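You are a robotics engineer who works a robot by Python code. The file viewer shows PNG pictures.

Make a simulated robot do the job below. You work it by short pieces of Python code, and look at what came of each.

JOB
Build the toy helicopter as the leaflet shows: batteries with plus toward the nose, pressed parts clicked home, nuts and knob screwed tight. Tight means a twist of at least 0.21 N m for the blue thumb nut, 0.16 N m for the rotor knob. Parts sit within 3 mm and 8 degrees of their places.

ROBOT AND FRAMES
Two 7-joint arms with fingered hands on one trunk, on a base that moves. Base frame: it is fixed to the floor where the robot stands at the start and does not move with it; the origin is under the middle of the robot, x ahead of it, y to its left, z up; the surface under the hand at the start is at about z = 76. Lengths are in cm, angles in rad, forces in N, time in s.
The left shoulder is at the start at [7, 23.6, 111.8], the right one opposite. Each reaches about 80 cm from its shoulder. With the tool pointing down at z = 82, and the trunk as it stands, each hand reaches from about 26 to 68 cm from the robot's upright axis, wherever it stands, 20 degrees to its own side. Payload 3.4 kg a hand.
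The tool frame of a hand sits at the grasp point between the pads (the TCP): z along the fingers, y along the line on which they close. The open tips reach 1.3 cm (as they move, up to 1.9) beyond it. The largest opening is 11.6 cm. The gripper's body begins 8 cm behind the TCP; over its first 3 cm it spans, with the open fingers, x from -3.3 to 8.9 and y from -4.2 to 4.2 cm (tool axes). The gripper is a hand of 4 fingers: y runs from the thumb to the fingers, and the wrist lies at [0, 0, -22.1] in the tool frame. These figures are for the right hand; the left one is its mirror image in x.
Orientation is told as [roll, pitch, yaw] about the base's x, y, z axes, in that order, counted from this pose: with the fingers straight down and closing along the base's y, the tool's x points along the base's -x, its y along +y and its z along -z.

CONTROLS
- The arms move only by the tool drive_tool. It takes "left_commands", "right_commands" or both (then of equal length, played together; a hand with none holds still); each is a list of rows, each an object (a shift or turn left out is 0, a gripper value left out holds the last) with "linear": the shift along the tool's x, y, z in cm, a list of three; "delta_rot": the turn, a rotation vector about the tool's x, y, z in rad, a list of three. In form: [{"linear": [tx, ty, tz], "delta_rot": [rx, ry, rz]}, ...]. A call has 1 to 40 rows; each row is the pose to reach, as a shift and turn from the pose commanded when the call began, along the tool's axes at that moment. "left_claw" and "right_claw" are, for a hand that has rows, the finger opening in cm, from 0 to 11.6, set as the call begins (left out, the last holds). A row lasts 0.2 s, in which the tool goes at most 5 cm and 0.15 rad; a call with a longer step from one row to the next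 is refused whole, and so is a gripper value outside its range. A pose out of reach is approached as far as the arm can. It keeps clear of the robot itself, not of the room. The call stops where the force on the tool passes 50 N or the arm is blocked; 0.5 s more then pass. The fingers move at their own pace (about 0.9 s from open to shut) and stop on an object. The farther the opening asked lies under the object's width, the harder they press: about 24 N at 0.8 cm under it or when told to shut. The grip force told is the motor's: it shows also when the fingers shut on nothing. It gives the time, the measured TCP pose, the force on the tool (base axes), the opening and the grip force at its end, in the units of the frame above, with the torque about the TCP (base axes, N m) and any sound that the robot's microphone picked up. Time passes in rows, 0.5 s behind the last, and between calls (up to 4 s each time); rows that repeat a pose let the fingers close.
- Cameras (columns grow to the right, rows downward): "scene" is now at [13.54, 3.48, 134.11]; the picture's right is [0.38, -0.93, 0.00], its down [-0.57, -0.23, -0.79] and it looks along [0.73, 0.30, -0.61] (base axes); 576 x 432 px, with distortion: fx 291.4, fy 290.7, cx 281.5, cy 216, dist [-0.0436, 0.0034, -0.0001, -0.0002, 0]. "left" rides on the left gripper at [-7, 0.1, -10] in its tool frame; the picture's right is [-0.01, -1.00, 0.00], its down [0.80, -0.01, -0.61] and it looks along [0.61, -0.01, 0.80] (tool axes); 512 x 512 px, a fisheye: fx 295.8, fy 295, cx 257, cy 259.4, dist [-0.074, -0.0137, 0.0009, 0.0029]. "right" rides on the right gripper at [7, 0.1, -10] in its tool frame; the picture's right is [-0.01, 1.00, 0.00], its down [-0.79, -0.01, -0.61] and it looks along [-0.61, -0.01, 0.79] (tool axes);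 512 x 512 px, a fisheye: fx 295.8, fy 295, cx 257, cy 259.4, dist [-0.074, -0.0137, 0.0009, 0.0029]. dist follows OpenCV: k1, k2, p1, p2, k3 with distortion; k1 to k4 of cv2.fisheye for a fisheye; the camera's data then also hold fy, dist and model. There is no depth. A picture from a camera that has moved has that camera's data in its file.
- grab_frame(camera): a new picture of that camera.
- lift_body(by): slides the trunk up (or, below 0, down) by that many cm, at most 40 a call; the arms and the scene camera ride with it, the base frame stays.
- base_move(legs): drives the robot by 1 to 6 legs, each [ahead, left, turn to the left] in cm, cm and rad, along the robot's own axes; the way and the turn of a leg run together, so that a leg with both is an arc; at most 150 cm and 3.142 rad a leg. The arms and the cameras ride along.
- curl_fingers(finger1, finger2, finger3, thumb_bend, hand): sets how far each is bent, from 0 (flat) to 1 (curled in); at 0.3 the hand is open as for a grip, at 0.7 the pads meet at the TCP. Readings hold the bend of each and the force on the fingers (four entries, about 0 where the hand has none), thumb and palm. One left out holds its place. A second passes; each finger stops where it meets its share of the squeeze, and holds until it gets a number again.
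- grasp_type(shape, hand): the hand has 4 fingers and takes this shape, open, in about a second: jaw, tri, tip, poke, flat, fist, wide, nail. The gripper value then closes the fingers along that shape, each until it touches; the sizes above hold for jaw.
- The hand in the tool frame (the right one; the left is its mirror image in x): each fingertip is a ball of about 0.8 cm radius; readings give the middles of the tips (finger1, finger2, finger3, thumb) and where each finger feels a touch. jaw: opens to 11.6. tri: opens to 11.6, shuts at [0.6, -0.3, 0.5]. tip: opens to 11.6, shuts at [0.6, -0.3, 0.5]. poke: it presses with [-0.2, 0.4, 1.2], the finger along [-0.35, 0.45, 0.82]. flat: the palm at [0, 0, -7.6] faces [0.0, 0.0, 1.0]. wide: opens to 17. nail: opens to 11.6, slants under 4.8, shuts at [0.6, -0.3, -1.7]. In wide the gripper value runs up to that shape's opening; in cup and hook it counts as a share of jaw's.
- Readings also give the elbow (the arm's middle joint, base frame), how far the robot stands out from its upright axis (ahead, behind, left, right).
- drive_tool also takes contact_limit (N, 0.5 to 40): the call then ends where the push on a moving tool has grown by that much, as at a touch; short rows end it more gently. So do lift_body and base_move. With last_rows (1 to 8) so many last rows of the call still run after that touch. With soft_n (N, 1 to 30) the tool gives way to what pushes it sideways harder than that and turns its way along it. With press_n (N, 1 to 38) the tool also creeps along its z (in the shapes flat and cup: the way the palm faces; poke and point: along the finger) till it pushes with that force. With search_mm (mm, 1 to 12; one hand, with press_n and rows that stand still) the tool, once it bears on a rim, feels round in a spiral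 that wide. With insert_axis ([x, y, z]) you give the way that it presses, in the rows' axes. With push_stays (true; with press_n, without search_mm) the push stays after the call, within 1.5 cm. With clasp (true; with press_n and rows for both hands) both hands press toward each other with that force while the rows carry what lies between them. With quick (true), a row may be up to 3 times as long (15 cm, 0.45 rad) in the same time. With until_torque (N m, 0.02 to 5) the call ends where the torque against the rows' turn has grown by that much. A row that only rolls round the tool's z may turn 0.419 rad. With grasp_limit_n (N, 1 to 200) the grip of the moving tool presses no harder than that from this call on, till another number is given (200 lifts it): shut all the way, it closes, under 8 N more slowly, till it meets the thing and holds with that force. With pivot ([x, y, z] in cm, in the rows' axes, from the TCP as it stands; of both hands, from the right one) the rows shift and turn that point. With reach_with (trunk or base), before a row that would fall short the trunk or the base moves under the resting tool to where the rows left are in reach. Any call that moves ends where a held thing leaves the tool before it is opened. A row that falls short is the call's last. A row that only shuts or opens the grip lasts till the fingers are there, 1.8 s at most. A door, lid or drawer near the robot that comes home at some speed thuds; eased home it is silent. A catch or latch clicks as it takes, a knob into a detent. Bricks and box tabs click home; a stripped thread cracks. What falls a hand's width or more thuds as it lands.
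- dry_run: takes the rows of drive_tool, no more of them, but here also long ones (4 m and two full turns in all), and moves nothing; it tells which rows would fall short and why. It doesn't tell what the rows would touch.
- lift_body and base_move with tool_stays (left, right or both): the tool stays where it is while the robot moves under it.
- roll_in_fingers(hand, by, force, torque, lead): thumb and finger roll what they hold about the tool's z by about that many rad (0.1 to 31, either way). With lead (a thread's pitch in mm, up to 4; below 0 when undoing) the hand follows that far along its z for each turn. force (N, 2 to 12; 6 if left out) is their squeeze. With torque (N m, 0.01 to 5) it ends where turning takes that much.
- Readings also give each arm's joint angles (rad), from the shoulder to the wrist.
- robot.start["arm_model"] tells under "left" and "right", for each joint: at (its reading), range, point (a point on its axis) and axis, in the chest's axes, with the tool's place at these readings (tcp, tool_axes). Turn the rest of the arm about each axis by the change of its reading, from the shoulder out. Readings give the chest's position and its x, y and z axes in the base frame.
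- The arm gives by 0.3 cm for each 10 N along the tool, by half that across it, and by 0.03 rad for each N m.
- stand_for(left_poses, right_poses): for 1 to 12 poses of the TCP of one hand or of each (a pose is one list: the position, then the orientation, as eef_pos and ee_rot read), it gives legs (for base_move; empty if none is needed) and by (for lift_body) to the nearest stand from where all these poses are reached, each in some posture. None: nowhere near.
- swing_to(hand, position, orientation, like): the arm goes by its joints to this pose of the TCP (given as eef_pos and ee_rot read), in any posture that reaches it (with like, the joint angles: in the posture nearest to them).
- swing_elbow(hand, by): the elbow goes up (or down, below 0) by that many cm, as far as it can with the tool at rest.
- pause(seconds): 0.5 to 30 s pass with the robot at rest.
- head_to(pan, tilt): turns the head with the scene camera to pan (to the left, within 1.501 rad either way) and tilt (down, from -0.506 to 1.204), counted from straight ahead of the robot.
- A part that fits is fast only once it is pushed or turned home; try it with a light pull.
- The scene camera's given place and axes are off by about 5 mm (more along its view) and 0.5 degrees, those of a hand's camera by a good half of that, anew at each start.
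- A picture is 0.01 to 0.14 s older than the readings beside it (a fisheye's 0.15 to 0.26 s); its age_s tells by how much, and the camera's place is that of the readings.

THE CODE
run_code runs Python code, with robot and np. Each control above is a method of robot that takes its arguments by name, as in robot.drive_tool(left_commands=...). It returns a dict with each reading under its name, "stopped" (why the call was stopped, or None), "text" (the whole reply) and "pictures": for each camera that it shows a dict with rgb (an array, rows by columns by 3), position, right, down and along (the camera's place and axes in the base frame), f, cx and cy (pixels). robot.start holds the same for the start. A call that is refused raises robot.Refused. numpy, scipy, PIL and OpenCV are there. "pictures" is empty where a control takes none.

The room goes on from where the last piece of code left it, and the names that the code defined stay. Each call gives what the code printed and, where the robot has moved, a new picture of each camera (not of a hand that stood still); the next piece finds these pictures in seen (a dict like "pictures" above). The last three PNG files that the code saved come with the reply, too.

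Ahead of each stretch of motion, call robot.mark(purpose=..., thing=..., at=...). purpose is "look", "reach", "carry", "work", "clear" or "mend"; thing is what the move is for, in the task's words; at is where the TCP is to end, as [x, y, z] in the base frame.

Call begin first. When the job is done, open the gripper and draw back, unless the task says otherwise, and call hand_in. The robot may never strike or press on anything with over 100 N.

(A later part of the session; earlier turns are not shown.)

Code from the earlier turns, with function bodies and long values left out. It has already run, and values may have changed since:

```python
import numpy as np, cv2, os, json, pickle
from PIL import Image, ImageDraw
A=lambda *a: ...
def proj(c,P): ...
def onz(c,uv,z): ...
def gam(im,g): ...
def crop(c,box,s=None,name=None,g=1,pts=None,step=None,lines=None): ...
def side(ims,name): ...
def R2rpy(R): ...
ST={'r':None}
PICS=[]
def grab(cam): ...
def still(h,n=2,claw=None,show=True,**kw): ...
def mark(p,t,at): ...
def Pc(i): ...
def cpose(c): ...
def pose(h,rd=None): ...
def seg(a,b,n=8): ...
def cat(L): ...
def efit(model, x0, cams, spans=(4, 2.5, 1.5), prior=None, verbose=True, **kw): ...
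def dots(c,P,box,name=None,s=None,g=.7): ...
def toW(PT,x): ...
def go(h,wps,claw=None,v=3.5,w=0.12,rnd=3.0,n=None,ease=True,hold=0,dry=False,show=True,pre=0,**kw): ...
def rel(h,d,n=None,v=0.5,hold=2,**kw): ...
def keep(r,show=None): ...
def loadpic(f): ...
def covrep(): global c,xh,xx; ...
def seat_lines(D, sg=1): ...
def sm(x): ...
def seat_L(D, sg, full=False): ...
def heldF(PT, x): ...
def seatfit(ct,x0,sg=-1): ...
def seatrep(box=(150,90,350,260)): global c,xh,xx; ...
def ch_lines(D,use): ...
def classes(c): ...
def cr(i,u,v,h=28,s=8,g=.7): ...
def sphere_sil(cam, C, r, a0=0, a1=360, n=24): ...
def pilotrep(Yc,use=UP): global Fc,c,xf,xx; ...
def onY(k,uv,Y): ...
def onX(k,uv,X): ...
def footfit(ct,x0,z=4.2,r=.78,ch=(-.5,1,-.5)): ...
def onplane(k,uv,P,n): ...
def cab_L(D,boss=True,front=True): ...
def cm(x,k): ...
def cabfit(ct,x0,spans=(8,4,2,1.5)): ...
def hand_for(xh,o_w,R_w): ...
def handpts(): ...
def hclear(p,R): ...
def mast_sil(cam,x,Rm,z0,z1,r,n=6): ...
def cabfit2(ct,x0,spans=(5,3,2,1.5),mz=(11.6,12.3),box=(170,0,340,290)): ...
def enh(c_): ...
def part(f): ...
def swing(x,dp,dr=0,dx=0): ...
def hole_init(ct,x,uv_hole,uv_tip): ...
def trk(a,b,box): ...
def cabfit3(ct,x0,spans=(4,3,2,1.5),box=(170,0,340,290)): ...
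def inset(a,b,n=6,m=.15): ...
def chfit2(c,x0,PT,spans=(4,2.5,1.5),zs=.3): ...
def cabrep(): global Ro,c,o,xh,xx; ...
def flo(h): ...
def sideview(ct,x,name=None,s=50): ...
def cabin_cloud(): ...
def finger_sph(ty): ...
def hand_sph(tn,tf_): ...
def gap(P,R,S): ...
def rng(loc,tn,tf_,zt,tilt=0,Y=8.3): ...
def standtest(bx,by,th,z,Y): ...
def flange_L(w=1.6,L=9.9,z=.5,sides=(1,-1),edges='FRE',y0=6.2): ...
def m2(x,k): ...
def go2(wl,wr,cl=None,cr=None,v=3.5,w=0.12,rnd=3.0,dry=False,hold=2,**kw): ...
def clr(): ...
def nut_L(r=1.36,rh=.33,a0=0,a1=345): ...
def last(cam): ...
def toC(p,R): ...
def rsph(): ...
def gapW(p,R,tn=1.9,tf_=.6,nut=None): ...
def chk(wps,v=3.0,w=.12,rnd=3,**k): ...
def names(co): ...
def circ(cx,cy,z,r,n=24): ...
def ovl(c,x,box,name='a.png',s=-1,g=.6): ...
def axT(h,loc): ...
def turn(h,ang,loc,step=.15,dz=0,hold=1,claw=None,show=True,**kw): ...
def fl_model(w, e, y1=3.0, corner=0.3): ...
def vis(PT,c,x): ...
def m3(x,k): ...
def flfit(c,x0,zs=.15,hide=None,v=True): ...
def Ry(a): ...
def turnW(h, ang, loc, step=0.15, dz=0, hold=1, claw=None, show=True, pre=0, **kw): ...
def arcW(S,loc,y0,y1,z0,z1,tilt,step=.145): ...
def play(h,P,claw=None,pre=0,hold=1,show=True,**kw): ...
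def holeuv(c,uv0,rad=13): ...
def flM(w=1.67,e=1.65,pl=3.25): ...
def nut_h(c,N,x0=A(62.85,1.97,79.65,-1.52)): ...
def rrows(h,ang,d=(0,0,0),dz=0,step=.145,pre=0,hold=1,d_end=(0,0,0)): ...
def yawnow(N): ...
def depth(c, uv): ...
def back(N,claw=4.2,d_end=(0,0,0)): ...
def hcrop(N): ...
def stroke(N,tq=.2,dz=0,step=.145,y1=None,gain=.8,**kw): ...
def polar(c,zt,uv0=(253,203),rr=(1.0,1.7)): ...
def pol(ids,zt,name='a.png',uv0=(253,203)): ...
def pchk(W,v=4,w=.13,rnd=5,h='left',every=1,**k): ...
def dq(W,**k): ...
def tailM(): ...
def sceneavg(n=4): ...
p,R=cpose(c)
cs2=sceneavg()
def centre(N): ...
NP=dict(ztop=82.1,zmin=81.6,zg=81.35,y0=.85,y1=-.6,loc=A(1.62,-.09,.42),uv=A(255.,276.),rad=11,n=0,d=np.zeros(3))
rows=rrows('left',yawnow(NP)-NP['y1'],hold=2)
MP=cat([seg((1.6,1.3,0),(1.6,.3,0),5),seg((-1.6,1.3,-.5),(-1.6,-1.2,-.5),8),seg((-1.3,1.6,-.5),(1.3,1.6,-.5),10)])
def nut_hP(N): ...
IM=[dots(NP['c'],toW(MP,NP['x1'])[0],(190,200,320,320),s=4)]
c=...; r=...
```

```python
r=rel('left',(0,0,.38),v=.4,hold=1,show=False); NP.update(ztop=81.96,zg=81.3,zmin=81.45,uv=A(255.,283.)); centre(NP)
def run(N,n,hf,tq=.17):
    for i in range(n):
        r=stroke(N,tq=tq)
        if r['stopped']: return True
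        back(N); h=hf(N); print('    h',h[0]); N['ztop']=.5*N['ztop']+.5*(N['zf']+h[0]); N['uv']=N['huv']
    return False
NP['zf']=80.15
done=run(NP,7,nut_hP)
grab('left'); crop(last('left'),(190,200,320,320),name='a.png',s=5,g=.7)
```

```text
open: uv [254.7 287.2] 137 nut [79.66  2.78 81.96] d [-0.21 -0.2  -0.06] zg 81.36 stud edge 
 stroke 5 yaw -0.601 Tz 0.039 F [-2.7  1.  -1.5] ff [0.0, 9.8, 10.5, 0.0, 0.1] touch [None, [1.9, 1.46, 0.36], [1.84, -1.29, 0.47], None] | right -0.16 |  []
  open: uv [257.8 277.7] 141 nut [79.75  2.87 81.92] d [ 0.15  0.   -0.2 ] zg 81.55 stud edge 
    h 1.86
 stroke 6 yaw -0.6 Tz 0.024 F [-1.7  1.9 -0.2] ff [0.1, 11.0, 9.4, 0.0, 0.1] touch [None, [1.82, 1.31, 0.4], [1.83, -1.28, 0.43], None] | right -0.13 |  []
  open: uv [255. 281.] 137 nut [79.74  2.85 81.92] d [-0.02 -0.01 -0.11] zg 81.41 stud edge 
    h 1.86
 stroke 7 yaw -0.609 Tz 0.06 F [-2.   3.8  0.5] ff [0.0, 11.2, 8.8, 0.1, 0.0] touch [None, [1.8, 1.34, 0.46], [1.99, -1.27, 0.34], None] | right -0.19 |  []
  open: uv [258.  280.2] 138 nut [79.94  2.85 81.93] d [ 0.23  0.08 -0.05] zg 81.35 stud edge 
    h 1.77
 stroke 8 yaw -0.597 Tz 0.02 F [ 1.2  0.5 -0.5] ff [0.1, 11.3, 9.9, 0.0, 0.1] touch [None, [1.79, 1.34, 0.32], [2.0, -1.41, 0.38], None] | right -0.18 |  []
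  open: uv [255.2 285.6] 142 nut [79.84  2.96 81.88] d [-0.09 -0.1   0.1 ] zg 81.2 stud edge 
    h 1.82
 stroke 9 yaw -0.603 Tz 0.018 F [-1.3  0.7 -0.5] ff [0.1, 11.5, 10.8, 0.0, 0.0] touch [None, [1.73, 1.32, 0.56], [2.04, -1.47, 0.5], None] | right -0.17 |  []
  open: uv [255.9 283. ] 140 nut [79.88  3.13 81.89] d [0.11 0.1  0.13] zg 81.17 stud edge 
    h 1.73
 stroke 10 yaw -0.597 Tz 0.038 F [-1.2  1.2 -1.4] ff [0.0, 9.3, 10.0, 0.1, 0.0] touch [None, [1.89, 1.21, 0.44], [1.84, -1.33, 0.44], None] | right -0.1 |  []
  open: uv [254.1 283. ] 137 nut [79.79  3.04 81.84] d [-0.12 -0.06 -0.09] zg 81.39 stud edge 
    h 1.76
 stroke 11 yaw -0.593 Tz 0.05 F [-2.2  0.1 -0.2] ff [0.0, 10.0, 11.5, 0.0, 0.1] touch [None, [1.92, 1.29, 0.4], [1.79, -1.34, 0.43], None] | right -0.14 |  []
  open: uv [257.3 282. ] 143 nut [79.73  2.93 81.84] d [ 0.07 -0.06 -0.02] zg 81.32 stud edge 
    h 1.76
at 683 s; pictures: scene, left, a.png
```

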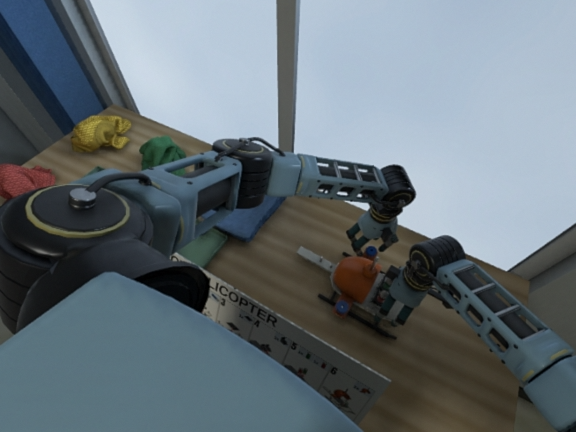

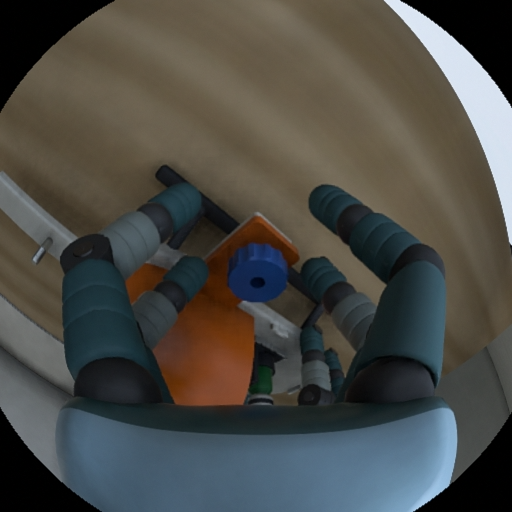

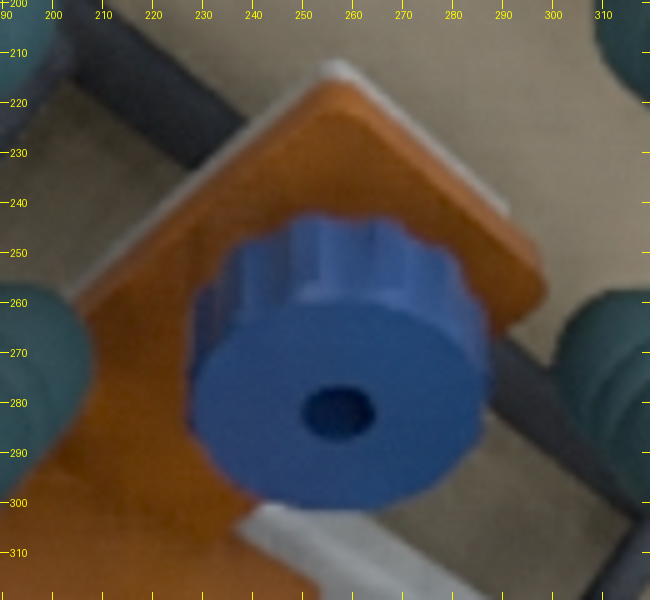

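```python
def rect_img(c,ctr,z,half=3.0,s=40):
    g=np.arange(-half,half,1/s); X,Y=np.meshgrid(ctr[0]-g,ctr[1]-g,indexing='ij')
    u=proj(c,np.stack([X,Y,np.full_like(X,z)],-1).reshape(-1,3)).reshape(*X.shape,2).astype(np.float32)
    im=cv2.remap(c['rgb'],u[...,0],u[...,1],cv2.INTER_CUBIC).astype(np.float32); return im,X,Y
ids=[i for i in range(255,len(PICS)) if PICS[i]['cam']=='left' and abs(R2rpy(cpose(Pc(i))[1])[2]-.85)<.03]
def prog(ids,ctr=A(79.8,2.95),z=79.9):
    ref=None; out=[]
    for i in ids:
        c=Pc(i); im,X,Y=rect_img(c,ctr,z); f=(im[...,0]-im[...,2])/(im.sum(2)+10); f=cv2.GaussianBlur(f,(0,0),2)
        if ref is None:
            ref=f; dx,dy=X-ctr[0],Y-ctr[1]; mask=(((dx>1.0)&(dx<2.4)&(abs(dy)<2.2))|((dx>-.3)&(dx<2.4)&(dy>1.0)&(dy<2.4))).astype(np.uint8); first=im.copy(); first[mask==0]*=.5
        wm=np.eye(2,3,dtype=np.float32); cc_,wm=cv2.findTransformECC(f,ref,wm,cv2.MOTION_TRANSLATION,(3,100,1e-6),mask,1)
        S=ctr+A(wm[1,2],wm[0,2])/40
        uv,_=holeuv(c,(256,282),11); uv,_=holeuv(c,uv,11); o=A(c['position']); d=onz(c,uv,80)-o; d/=np.linalg.norm(d); t=((S-o[:2])@d[:2])/(d[:2]@d[:2]); q=o+t*d
        out.append(round(q[2]-z,2)); print(i,round(cc_,3),S.round(2),round(q[2]-z,3),(q[:2]-S).round(2))
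    Image.fromarray(np.hstack([first,im]).clip(0,255).astype(np.uint8)).resize((960,480)).save('a.png')
prog(ids)
```

```text
265 1.0 [79.8   2.95] 2.27 [ 0. -0.]
266 1.0 [79.8   2.95] 2.271 [ 0. -0.]
268 0.98 [80.    3.06] 2.22 [ 0.01 -0.01]
270 0.983 [79.91  3.14] 2.232 [ 0.01 -0.  ]
272 0.972 [79.86  3.2 ] 2.19 [ 0.01 -0.01]
273 0.99 [79.82  2.95] 2.302 [-0.01  0.  ]
275 0.998 [79.88  3.01] 2.226 [-0.01  0.01]
277 0.998 [79.87  2.99] 2.226 [-0.01  0.01]
279 0.994 [80.01  2.93] 2.146 [-0.  0.]
281 0.99 [79.97  3.1 ] 2.189 [-0.01  0.01]
283 0.989 [79.94  3.22] 2.111 [ 0.01 -0.  ]
285 0.996 [79.92  3.17] 2.144 [-0.01  0.01]
287 0.995 [79.85  3.07] 2.142 [-0.  0.]
288 0.995 [79.85  3.07] 2.144 [-0.  0.]
at 683 s; pictures: a.png
```

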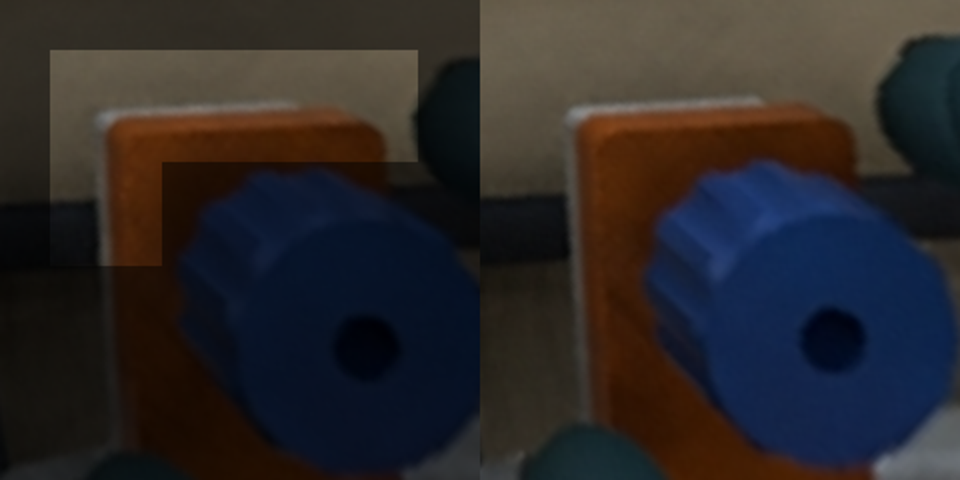

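```python
k0=len(PICS)
def run(N,n,tq=.17,dz=.023):
    for i in range(n):
        zt=N['ztop']; r=stroke(N,tq=tq); N['ztop']=max(zt-dz,N['zmin'])
        if r['stopped']: return True
        back(N); N['uv']=N['huv']
    return False
NP['ztop']=81.87; NP['zmin']=81.55; NP['de']=A(-.04,.04,0)
done=run(NP,8)
prog([265]+[i for i in range(k0,len(PICS)) if PICS[i]['cam']=='left' and abs(R2rpy(cpose(Pc(i))[1])[2]-.85)<.03])
```

```text
stroke 12 yaw -0.595 Tz 0.026 F [-1.3  1.2 -0.5] ff [0.1, 11.4, 11.0, 0.1, 0.1] touch [None, [1.76, 1.35, 0.5], [1.88, -1.29, 0.39], None] | right -0.11 |  []
  open: uv [253.8 281.7] 136 nut [79.86  2.96 81.85] d [-0.01  0.09  0.02] zg 81.28 stud edge 
 stroke 13 yaw -0.598 Tz 0.043 F [ 1.2  0.6 -0.9] ff [0.1, 11.0, 9.8, 0.0, 0.0] touch [None, [1.73, 1.28, 0.29], [1.87, -1.35, 0.39], None] | right -0.17 |  []
  open: uv [255.7 281. ] 138 nut [79.77  2.97 81.82] d [ 0.02 -0.   -0.05] zg 81.35 stud edge 
 stroke 14 yaw -0.601 Tz 0.017 F [ 0.6  1.9 -1.2] ff [0.0, 10.7, 8.7, 0.0, 0.0] touch [None, [1.67, 1.32, 0.41], [2.03, -1.36, 0.43], None] | right -0.11 |  []
  open: uv [255.9 280.8] 139 nut [79.77  2.96 81.8 ] d [-0.03 -0.07 -0.08] zg 81.38 stud edge 
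 stroke 15 yaw -0.603 Tz 0.006 F [-1.2  1.8  0.4] ff [0.0, 11.3, 9.1, 0.0, 0.0] touch [None, [1.75, 1.38, 0.36], [2.03, -1.39, 0.44], None] | right -0.05 |  []
  open: uv [256.9 280.3] 135 nut [79.68  3.05 81.78] d [ 0.08 -0.01  0.01] zg 81.29 stud edge 
 stroke 16 yaw -0.603 Tz -0.001 F [ 0.6  0.2 -0.8] ff [0.0, 9.0, 8.4, 0.1, 0.0] touch [None, [2.02, 1.33, 0.39], [1.65, -1.32, 0.37], None] | right -0.06 |  []
  open: uv [253.9 280.1] 143 nut [79.69  3.07 81.76] d [-0.06  0.03 -0.05] zg 81.35 stud edge 
 stroke 17 yaw -0.593 Tz 0.033 F [-0.2 -0.3 -1.4] ff [0.1, 9.7, 10.1, 0.1, 0.1] touch [None, [1.85, 1.32, 0.42], [1.79, -1.31, 0.44], None] | right -0.04 |  []
  open: uv [256.4 281.1] 141 nut [79.67  3.08 81.73] d [ 0.06 -0.    0.06] zg 81.24 stud edge 
 stroke 18 yaw -0.607 Tz 0.017 F [ 1.4  0.8 -0.2] ff [0.1, 11.5, 10.0, 0.1, 0.0] touch [None, [1.79, 1.32, 0.49], [1.97, -1.29, 0.36], None] | right -0.06 |  []
  open: uv [257.8 280.7] 138 nut [79.6   3.01 81.71] d [ 0.05 -0.12 -0.03] zg 81.33 stud edge 
 stroke 19 yaw -0.598 Tz -0.033 F [-0.3  0.  -0.7] ff [0.1, 10.3, 10.2, 0.1, 0.0] touch [None, [1.93, 1.26, 0.45], [1.81, -1.41, 0.32], None] | right -0.01 |  []
  open: uv [255. 282.] 138 nut [79.65  3.15 81.69] d [0.05 0.08 0.19] zg 81.11 stud edge 
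265 1.0 [79.8   2.95] 2.27 [ 0. -0.]
290 0.995 [79.97  3.07] 2.117 [-0.01  0.01]
292 0.993 [79.86  3.07] 2.074 [ 0. -0.]
294 0.997 [79.89  3.09] 2.096 [-0.  0.]
296 0.994 [79.78  3.16] 2.036 [-0.  0.]
298 0.991 [79.82  3.21] 2.058 [-0.01  0.01]
300 0.989 [79.78  3.21] 2.018 [-0.  0.]
302 0.985 [79.72  3.15] 2.006 [-0.  0.]
304 0.985 [79.76  3.27] 1.958 [-0.01  0.01]
at 770 s; pictures: scene, a.png
```

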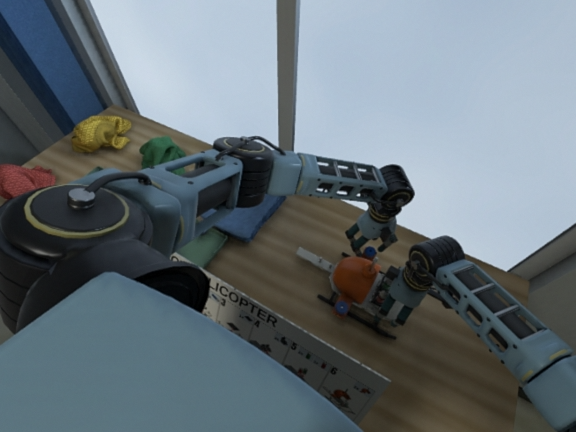

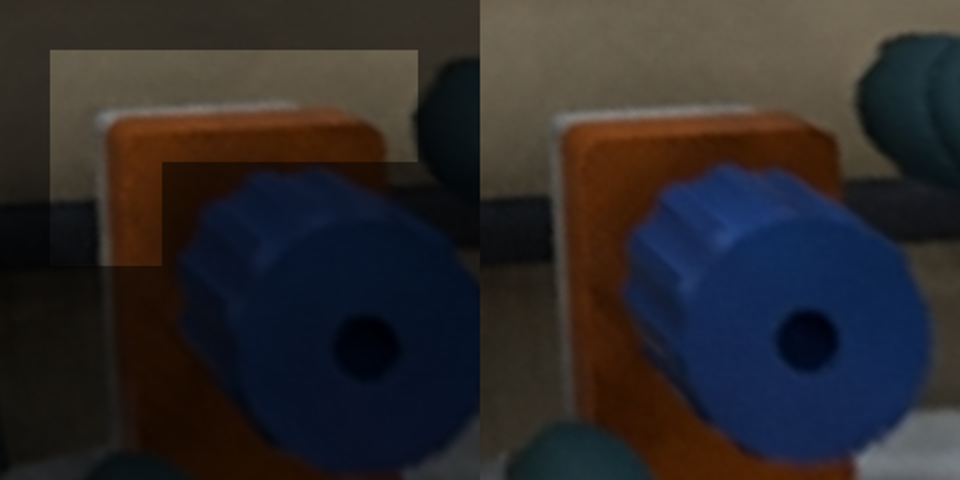

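```python
k0=len(PICS); NP['de']=A(0,.03,-.02)
done=run(NP,9)
prog([265]+[i for i in range(k0,len(PICS)) if PICS[i]['cam']=='left' and abs(R2rpy(cpose(Pc(i))[1])[2]-.85)<.03])
```

```text
stroke 20 yaw -0.599 Tz 0.0 F [-1.   0.6 -0.8] ff [0.0, 10.8, 11.0, 0.0, 0.0] touch [None, [1.82, 1.18, 0.41], [1.82, -1.36, 0.35], None] | right -0.06 |  []
  open: uv [255.3 280.2] 135 nut [79.64  3.16 81.66] d [-0.08 -0.1  -0.05] zg 81.35 stud edge 
 stroke 21 yaw -0.595 Tz -0.003 F [ 0.7  1.2 -0.4] ff [0.0, 11.0, 9.8, 0.1, 0.1] touch [None, [1.8, 1.21, 0.38], [1.9, -1.28, 0.47], None] | right -0.09 |  []
  open: uv [255.2 279.3] 133 nut [79.52  3.01 81.64] d [-0.02 -0.02 -0.01] zg 81.31 stud edge 
 stroke 22 yaw -0.596 Tz 0.043 F [-1.3 -0.2 -0.1] ff [0.0, 10.5, 11.3, 0.1, 0.0] touch [None, [1.73, 1.21, 0.39], [1.92, -1.44, 0.38], None] | right -0.08 |  []
  open: uv [257.4 281.1] 134 nut [79.68  3.13 81.62] d [-0.01 -0.16 -0.05] zg 81.35 stud edge 
 stroke 23 yaw -0.606 Tz 0.027 F [-2.   3.   0.5] ff [0.0, 11.9, 10.2, 0.0, 0.0] touch [None, [1.67, 1.46, 0.47], [1.82, -1.47, 0.38], None] | right -0.11 |  []
  open: uv [258.1 279.8] 140 nut [79.67  3.08 81.59] d [ 0.14 -0.03  0.16] zg 81.14 stud edge 
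 stroke 24 yaw -0.597 Tz 0.037 F [-1.2  1.2 -0.7] ff [0.0, 9.0, 9.0, 0.0, 0.0] touch [None, [2.04, 1.42, 0.35], [1.7, -1.32, 0.44], None] | right -0.16 |  []
  open: uv [255.7 280. ] 138 nut [79.51  2.92 81.57] d [-0.1  -0.14 -0.02] zg 81.32 stud edge 
 stroke 25 yaw -0.605 Tz 0.055 F [-2.3  2.4  0.1] ff [0.1, 11.7, 10.3, 0.0, 0.0] touch [None, [1.66, 1.38, 0.48], [1.94, -1.4, 0.31], None] | right -0.13 |  []
  open: uv [255.8 279.4] 142 nut [79.63  3.04 81.55] d [0.06 0.03 0.2 ] zg 81.1 stud edge 
 stroke 26 yaw -0.595 Tz 0.027 F [-1.4  1.9 -1. ] ff [0.0, 9.1, 9.1, 0.0, 0.1] touch [None, [1.97, 1.4, 0.4], [1.78, -1.28, 0.47], None] | right -0.14 |  []
  open: uv [257. 279.] 138 nut [79.7   3.15 81.55] d [ 0.05 -0.06  0.08] zg 81.22 stud edge 
 stroke 27 yaw -0.597 Tz 0.099 F [-0.4  1.5  0.4] ff [0.0, 12.6, 10.7, 0.0, 0.0] touch [None, [1.85, 1.21, 0.54], [1.85, -1.3, 0.38], None] | right -0.15 |  []
  open: uv [254.2 276.4] 136 nut [79.63  3.02 81.55] d [-0.07 -0.   -0.06] zg 81.36 stud edge 
 stroke 28 yaw -0.07 Tz 0.107 F [-0.6  1.4 -0.6] ff [0.0, 11.7, 10.3, 0.0, 0.0] touch [None, [1.87, 1.29, 0.47], [1.79, -1.31, 0.37], None] | right -0.19 | stopped in row 9 (left hand): the torque grew by the amount asked; the []
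265 1.0 [79.8   2.95] 2.27 [ 0. -0.]
306 0.987 [79.78  3.32] 1.997 [-0.  0.]
308 0.991 [79.67  3.19] 1.975 [ 0. -0.]
310 0.976 [79.84  3.31] 1.97 [ 0. -0.]
312 0.98 [79.81  3.26] 1.937 [ 0. -0.]
314 0.986 [79.7   3.14] 1.976 [ 0. -0.]
316 0.984 [79.78  3.22] 1.903 [-0.  0.]
318 0.978 [79.85  3.33] 1.899 [-0.01  0.  ]
320 0.98 [79.79  3.19] 1.908 [-0.01  0.  ]
at 840 s; pictures: scene, left, a.png
```

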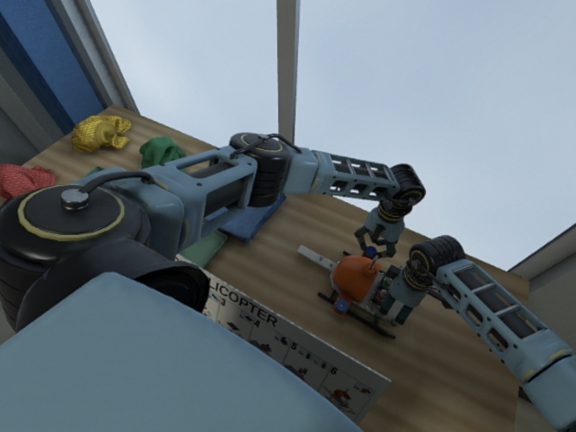

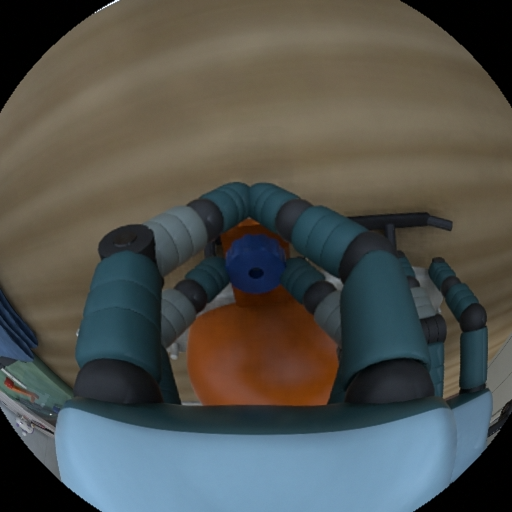

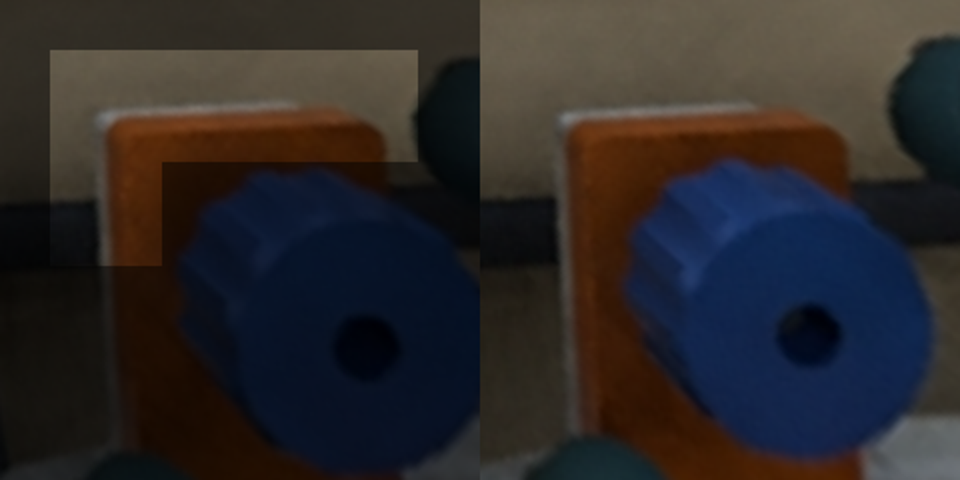

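```python
def tighten(N,ang,target=.31,step=.05):
    r=still('left',4,claw=0,grasp_limit_n=40,show=False); t0=axT('left',N['loc'])[0][2]; print('  before',t0,r['left_finger forces'])
    grab('left'); i0=len(PICS)-1
    r=keep(robot.drive_tool(left_commands=rrows('left',ang,step=step,hold=2),pivot=N['loc'].tolist(),until_torque=float(max(target-t0,.08))),'both'); print(axT('left',N['loc']))
    grab('left'); return i0,len(PICS)-1
i0,i1=tighten(NP,.55)
def polar(c,zt,uv0=(253,203),rr=(1.0,1.7),rad=13):
    uv,_=holeuv(c,uv0,rad); uv,_=holeuv(c,uv,rad); q=onz(c,uv,zt); th=np.radians(np.arange(0,360,1.)); rs=np.linspace(rr[1],rr[0],36)
    P=q+np.stack([np.outer(rs,np.cos(th)),np.outer(rs,np.sin(th)),np.zeros((36,360))],-1)
    u=proj(c,P.reshape(-1,3)).reshape(36,360,2).astype(np.float32)
    return cv2.remap(gam(c['rgb'],.6),u[...,0],u[...,1],cv2.INTER_CUBIC)
pol([i0,i1],81.55,uv0=(255,273))
```

```text
before 0.115 [0.1, 21.5, 19.9, 0.0, 0.1, 0.1]
t 846.7 | base [25.82, -3.38, -0.15] chest z 127.17 
  left [80.98, 2.17, 81.53] [-0.022, 0.037, -0.617] F [-2.5, 4.4, 0.1] T [0.03, -0.02, -0.08] w 0.48 gf 24.5 ff [0.1, 21.4, 17.0, 0.1, 0.0, 0.0] tip
  right [71.86, -7.39, 79.82] [0.004, -0.002, 1.585] F [0.9, -3.3, -0.1] T [-0.01, -0.02, -0.4] w 8.8 gf 12.4 ff [9.4, 8.4, 9.3, 0.0, 11.1, 0.1] jaw
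  > left_mean force: [-2.49, 4.99, 0.08]
  > left_touch: [-, [1.76, 1.2, 0.41], [1.59, -1.11, 0.3], -]
  > right_mean force: [0.91, -3.89, 0.01]
  > right_touch: [[1.77, 4.14, 0.45], [-1.85, 5.1, 0.51], [-1.96, -5.25, 0.48], [1.64, -4.3, 0.54]]
(array([ 0.012, -0.03 , -0.026]), array([-2.49,  4.99,  0.08]))
321 -0.065
322 -0.616
at 847 s; pictures: scene, left, a.png
```

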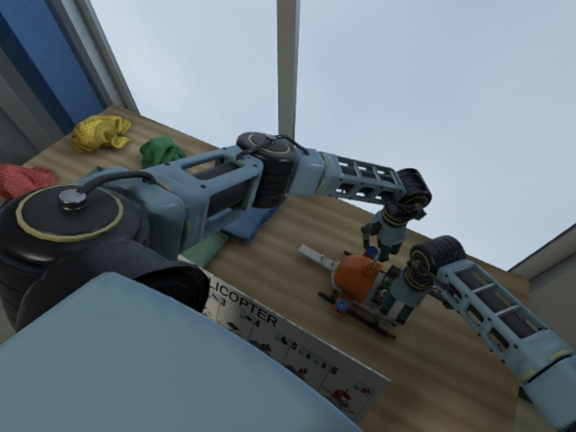

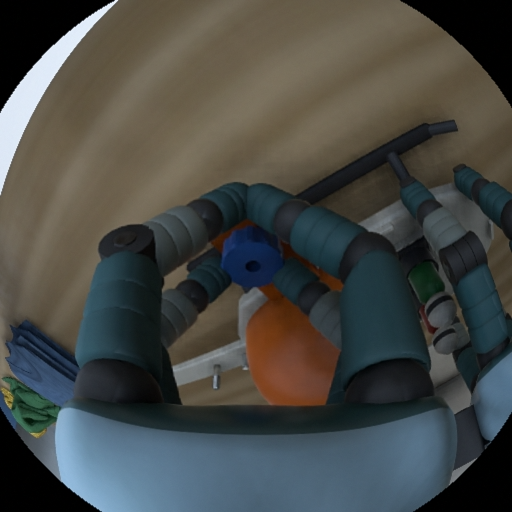

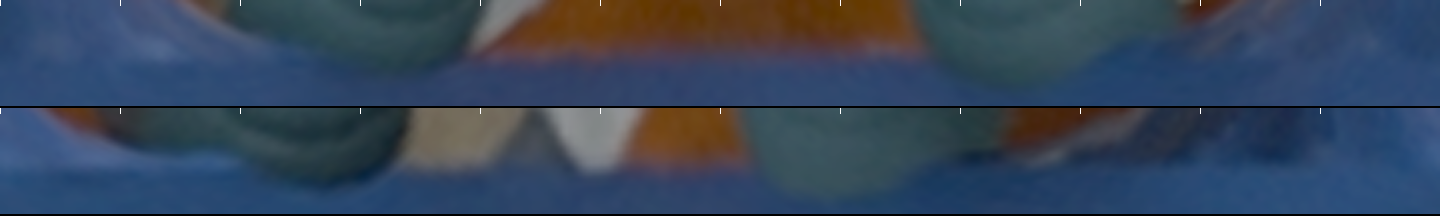

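```python
p,R=pose('left'); c=last('left'); uv,_=holeuv(c,(252,266),11); q=onz(c,uv,81.75); print(uv,q,p+R@NP['loc'])
r=still('left',1,claw=4.2,show=False,grasp_limit_n=12)
grab('left'); c=last('left'); uv,_=holeuv(c,(252,268),11); uv,_=holeuv(c,uv,11); q=onz(c,uv,81.75); print(uv,q)
r=play('left',arcW(q,NP['loc'],-.6,.5,81.25,81.25,0),hold=2)
NP.update(ztop=81.75,y0=.5,uv=A(255.,283.),zg=81.25); c=centre(NP)
crop(c,(190,200,320,320),name='a.png',s=7,g=.7)
```

```text
[252.116 265.788] [80.491  2.659 81.75 ] [79.598  3.111 81.211]
[251.536 267.331] [80.457  2.76  81.75 ]
Traceback (most recent call last):
  File "code270", line 4, in <module>
    r=play('left',arcW(q,NP['loc'],-.6,.5,81.25,81.25,0),hold=2)
  File "code228", line 10, in play
    return keep(robot.drive_tool(**a,**kw),h if show else None)
                ~~~~~~~~~~~~~~~~^^^^^^^^^^
Refused: row 1 steps farther than a row can; nothing moved
at 849 s; pictures: scene, left
```

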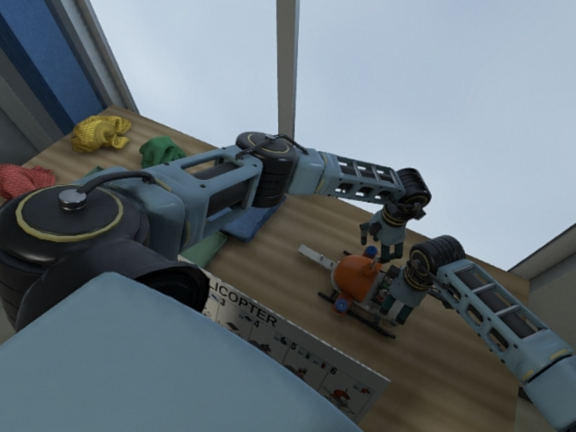

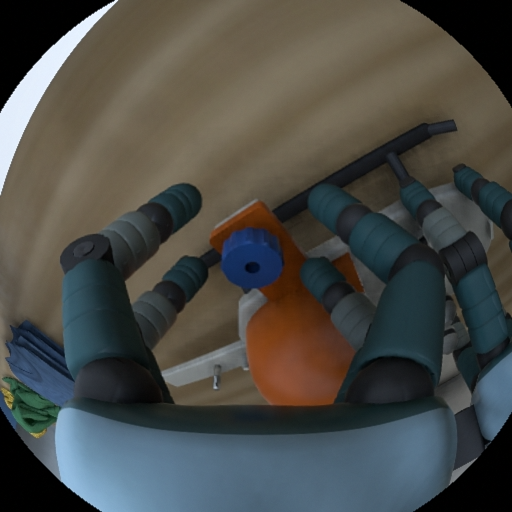

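```python
r=go('left',arcW(q,NP['loc'],-.6,.5,81.3,81.25,0,step=.28),v=1,w=.135,rnd=0,ease=False,hold=2)
NP.update(ztop=81.75,y0=.5,uv=A(255.,283.),zg=81.25); c=centre(NP)
crop(c,(190,200,320,320),name='a.png',s=7,g=.7)
```

```text
t 852.4 | base [25.82, -3.38, -0.15] chest z 127.25 
  left [81.99, 3.64, 81.73] [-0.002, 0.0, 0.5] F [-1.1, 0.2, 0.3] T [0.01, 0.01, -0.01] w 4.23 gf 0.0 ff [0.0, 0.0, 0.0, 0.0, 0.0, 0.0] tip
    tips [[-1.86, 2.85, 0.51], [1.95, 2.91, 0.5], [1.93, -2.93, 0.49], [-1.95, -2.92, 0.48]] q [1.063, 0.379, -1.475, 1.025, -1.932, 1.244, -0.237] elb [60.46, 23.03, 114.49]
  > left_mean force: [-0.1, 0.34, 0.21]
  > right_touch: [[1.68, 4.09, 0.5], [-1.85, 5.05, 0.44], [-1.86, -5.27, 0.46], [1.6, -4.24, 0.55]]
  open: uv [247.7 282.3] 147 nut [80.22  3.   81.75] d [-0.28  0.24 -0.07] zg 81.32 stud edge
at 852 s; pictures: scene, left, a.png
```

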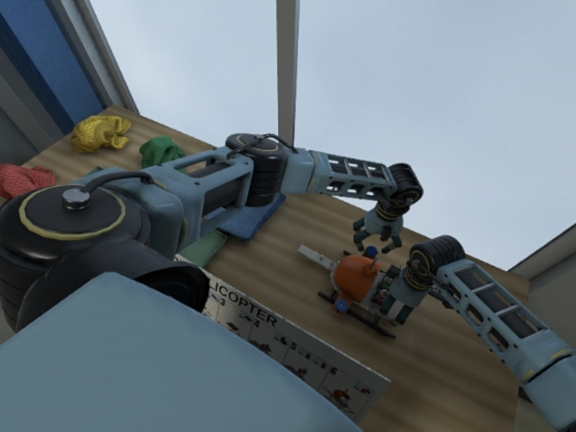

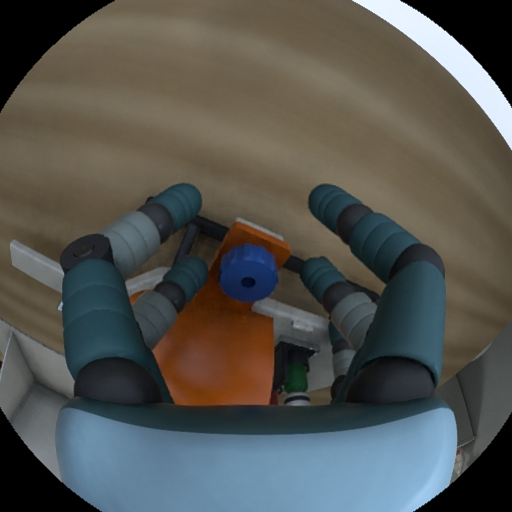

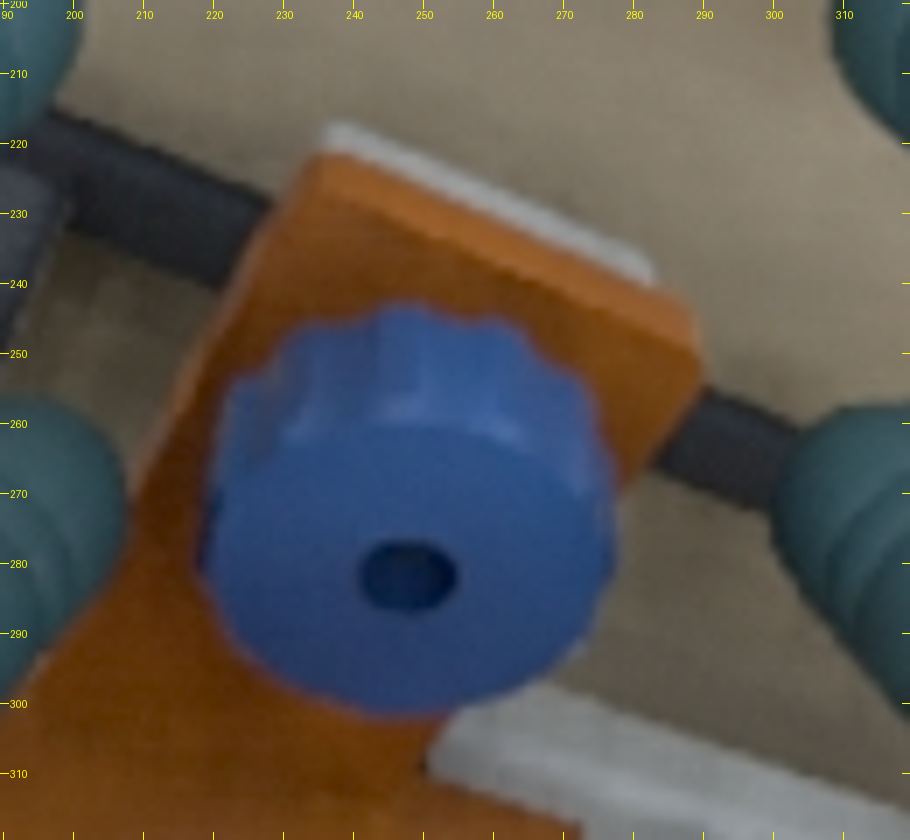

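```python
rows=[dict(linear=[.03,.32,.04])]*8
r=keep(robot.drive_tool(left_commands=rows,left_claw=0,grasp_limit_n=14),'left')
grab('left'); c=last('left'); print(holeuv(c,(255,282),11)); crop(c,(190,200,320,320),name='a.png',s=7,g=.7)
```

```text
t 854.6 | base [25.82, -3.38, -0.15] chest z 127.25 
  left [81.83, 4.02, 81.72] [-0.002, 0.0, 0.498] F [-0.9, -0.5, -0.7] T [-0.03, -0.02, -0.04] w 0.66 gf 14.2 ff [0.1, 12.2, 12.2, 0.0, 0.1, 0.1] tip
    tips [[-1.88, 0.55, 0.41], [1.94, 1.82, 0.35], [1.94, -1.82, 0.36], [-1.85, -0.37, 0.3]] q [1.061, 0.394, -1.478, 1.049, -1.936, 1.244, -0.229] elb [60.42, 23.54, 114.62]
  > left_mean force: [-0.24, -0.04, 0.04]
  > left_touch: [-, [1.85, 1.24, 0.45], [1.8, -1.32, 0.44], -]
  > right_touch: [[1.73, 4.19, 0.49], [-1.93, 5.1, 0.55], [-1.84, -5.29, 0.5], [1.6, -4.3, 0.58]]
(array([253.876, 280.574]), 129)
at 855 s; pictures: scene, left, a.png
```

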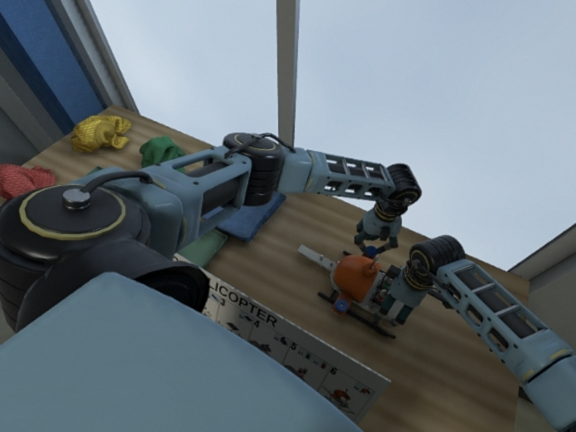

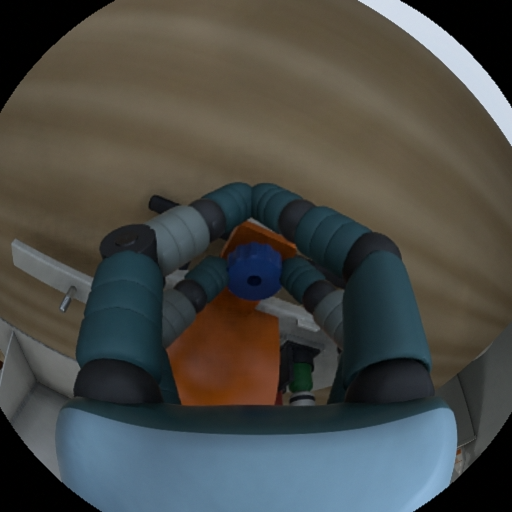

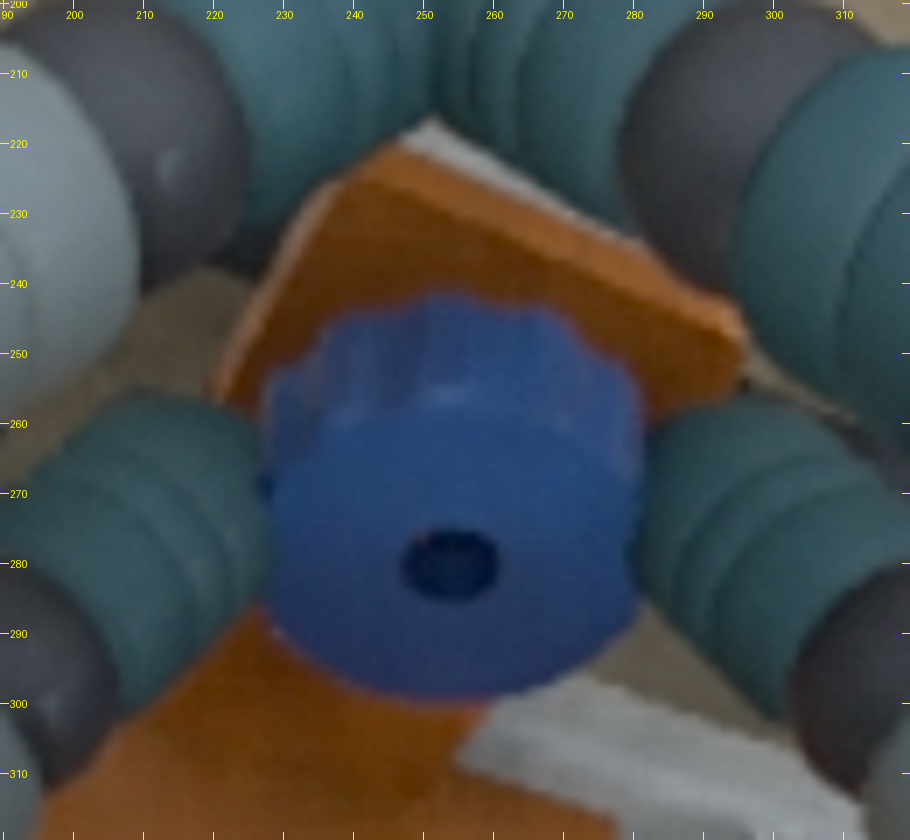

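```python
r=keep(robot.drive_tool(left_commands=[dict(linear=[0,0,0]),dict(linear=[-.3,0,0]),dict(linear=[-.3,0,0])],left_claw=3.2),None)
r=still('left',8,claw=0,grasp_limit_n=40)
grab('left'); c=last('left'); print(holeuv(c,(255,284),11)); i0=len(PICS)-1; crop(c,(190,200,320,320),name='a.png',s=7,g=.7)
```

```text
t 865.8 | base [25.82, -3.38, -0.15] chest z 127.25 
  left [82.0, 4.07, 81.63] [-0.002, 0.0, 0.5] F [0.4, 1.7, -1.0] T [0.04, 0.0, 0.0] w 0.49 gf 24.1 ff [0.0, 22.2, 21.5, 0.0, 0.0, 0.0] tip
    tips [[-1.92, 0.62, 0.46], [1.89, 1.82, 0.53], [1.89, -1.81, 0.41], [-1.85, -0.41, 0.29]] q [1.063, 0.389, -1.477, 1.031, -1.932, 1.243, -0.241] elb [60.34, 23.19, 114.48]
  > left_mean force: [0.6, 0.85, -0.74]
  > left_touch: [-, [1.93, 1.3, 0.53], [1.81, -1.35, 0.37], -]
  > right_touch: [[1.69, 4.06, 0.58], [-1.83, 5.06, 0.51], [-1.96, -5.23, 0.51], [1.59, -4.41, 0.48]]
(array([253.514, 286.29 ]), 138)
at 866 s; pictures: scene, a.png
```

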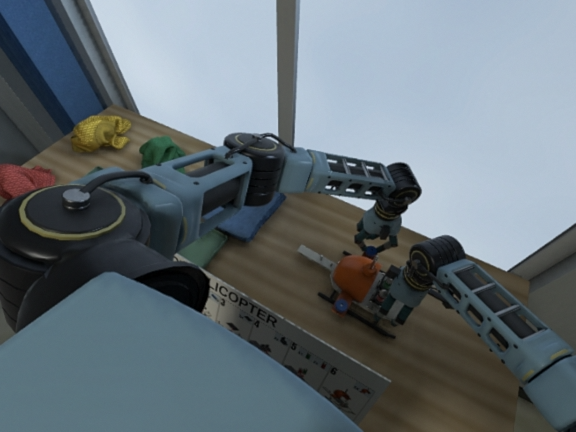

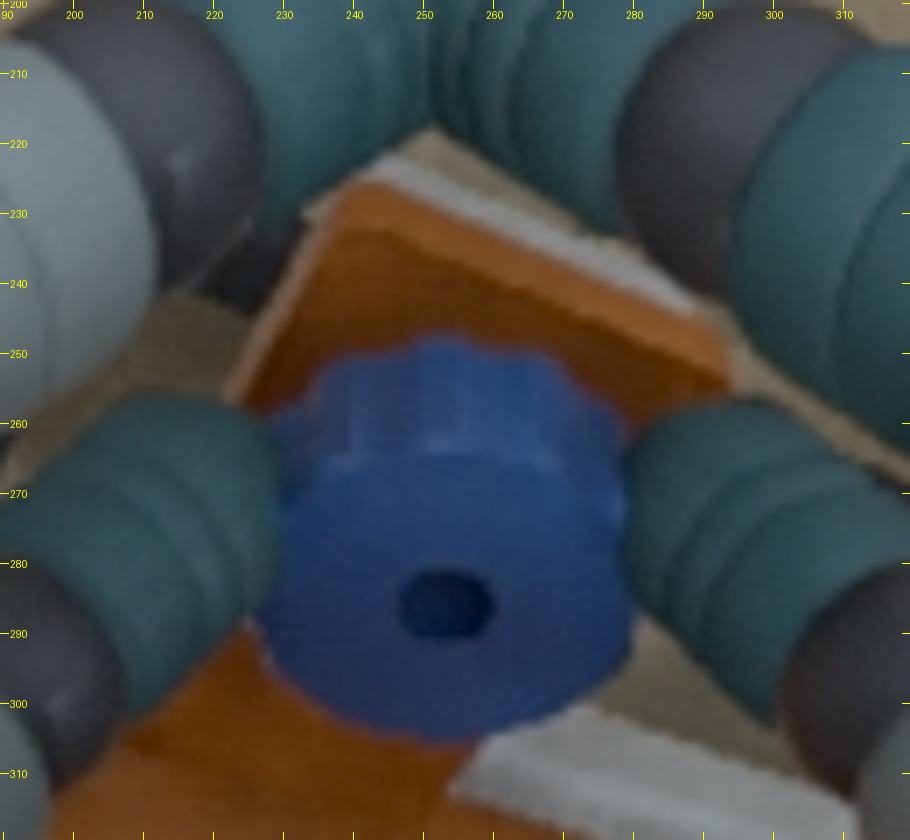

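```python
NP['loc']=A(1.92,.03,.42)
r=keep(robot.drive_tool(left_commands=rrows('left',.35,step=.05,hold=2),pivot=NP['loc'].tolist(),until_torque=.3),'both'); print(axT('left',NP['loc']))
grab('left'); c=last('left'); print(holeuv(c,(255,284),11)); i1=len(PICS)-1
side([crop(Pc(i),(205,220,305,320),s=6,g=.6) for i in (i0,i1)],'a.png')
```

```text
t 867.6 | base [25.81, -3.38, -0.15] chest z 127.25 | STOP: stopped in row 5 (left hand): the torque grew by the amount asked; the commanded pose is now the measured one
  left [82.21, 3.71, 81.57] [-0.003, 0.0, 0.301] F [0.2, 0.1, -0.4] T [0.02, -0.03, 0.24] w 0.48 gf 24.1 ff [0.0, 22.7, 22.8, 0.0, 0.1, 0.0] tip
  right [71.8, -7.44, 79.89] [0.006, -0.005, 1.587] F [-0.7, -0.3, -0.1] T [0.03, -0.08, -0.09] w 8.79 gf 12.3 ff [9.4, 9.1, 8.4, 0.0, 9.8, 0.0] jaw
  > left_touch: [-, [1.81, 1.33, 0.52], [1.97, -1.28, 0.4], -]
  > right_touch: [[1.71, 4.08, 0.44], [-1.92, 5.11, 0.51], [-1.96, -5.22, 0.43], [1.67, -4.37, 0.52]]
(array([ 0.017, -0.022,  0.241]), array([ 0.2,  0.1, -0.4]))
(array([255.515, 286.796]), 167)
at 868 s; pictures: scene, left, a.png
```

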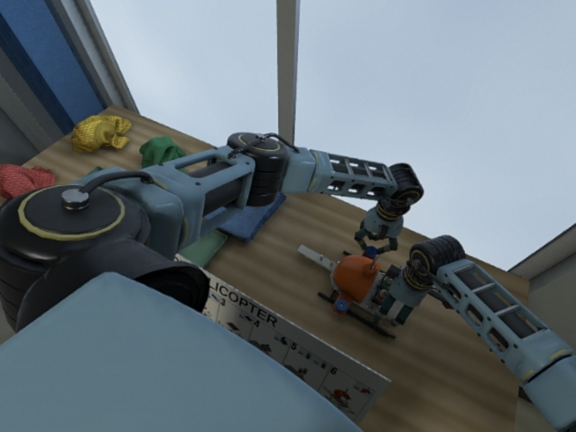

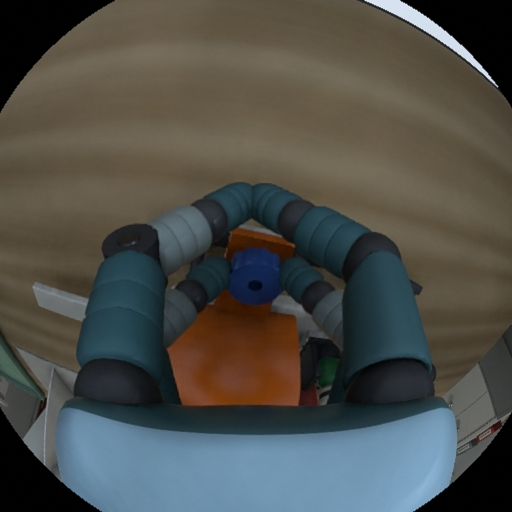

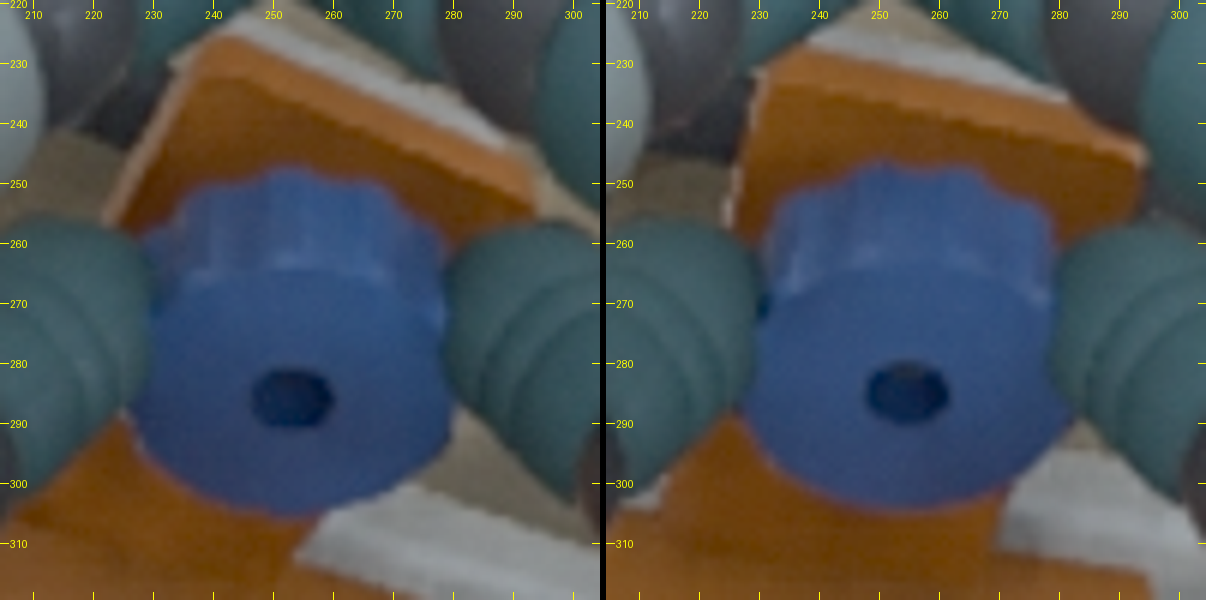

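```python
r=keep(robot.drive_tool(left_commands=rrows('left',.12,step=.03,hold=2),pivot=NP['loc'].tolist(),until_torque=.12),'both'); print(axT('left',NP['loc']))
grab('left'); i2=len(PICS)-1
side([crop(Pc(i),(205,220,305,320),s=6,g=.6) for i in (i1,i2)],'a.png')
```

```text
t 869.9 | base [25.82, -3.38, -0.15] chest z 127.2 
  left [82.39, 3.47, 81.54] [-0.006, -0.002, 0.177] F [4.8, 1.8, -0.3] T [0.03, -0.06, -0.07] w 0.48 gf 23.8 ff [0.0, 19.8, 20.6, 0.0, 0.1, 0.0] tip
  right [71.81, -7.47, 79.89] [0.005, -0.004, 1.594] F [-2.8, -1.4, -0.1] T [0.05, -0.03, 0.07] w 8.77 gf 11.6 ff [11.0, 9.6, 8.0, 0.0, 8.4, 0.0] jaw
  > left_mean force: [4.9, 1.87, -0.62]
  > left_touch: [-, [2.08, 1.32, 0.29], [1.97, -1.17, 0.47], -]
  > right_mean force: [-3.01, -1.45, 0.19]
  > right_touch: [[1.72, 4.11, 0.48], [-1.87, 5.23, 0.49], [-2.03, -5.23, 0.57], [1.65, -4.37, 0.51]]
(array([ 0.02 , -0.027, -0.05 ]), array([ 4.9 ,  1.87, -0.62]))
at 870 s; pictures: scene, left, a.png
```

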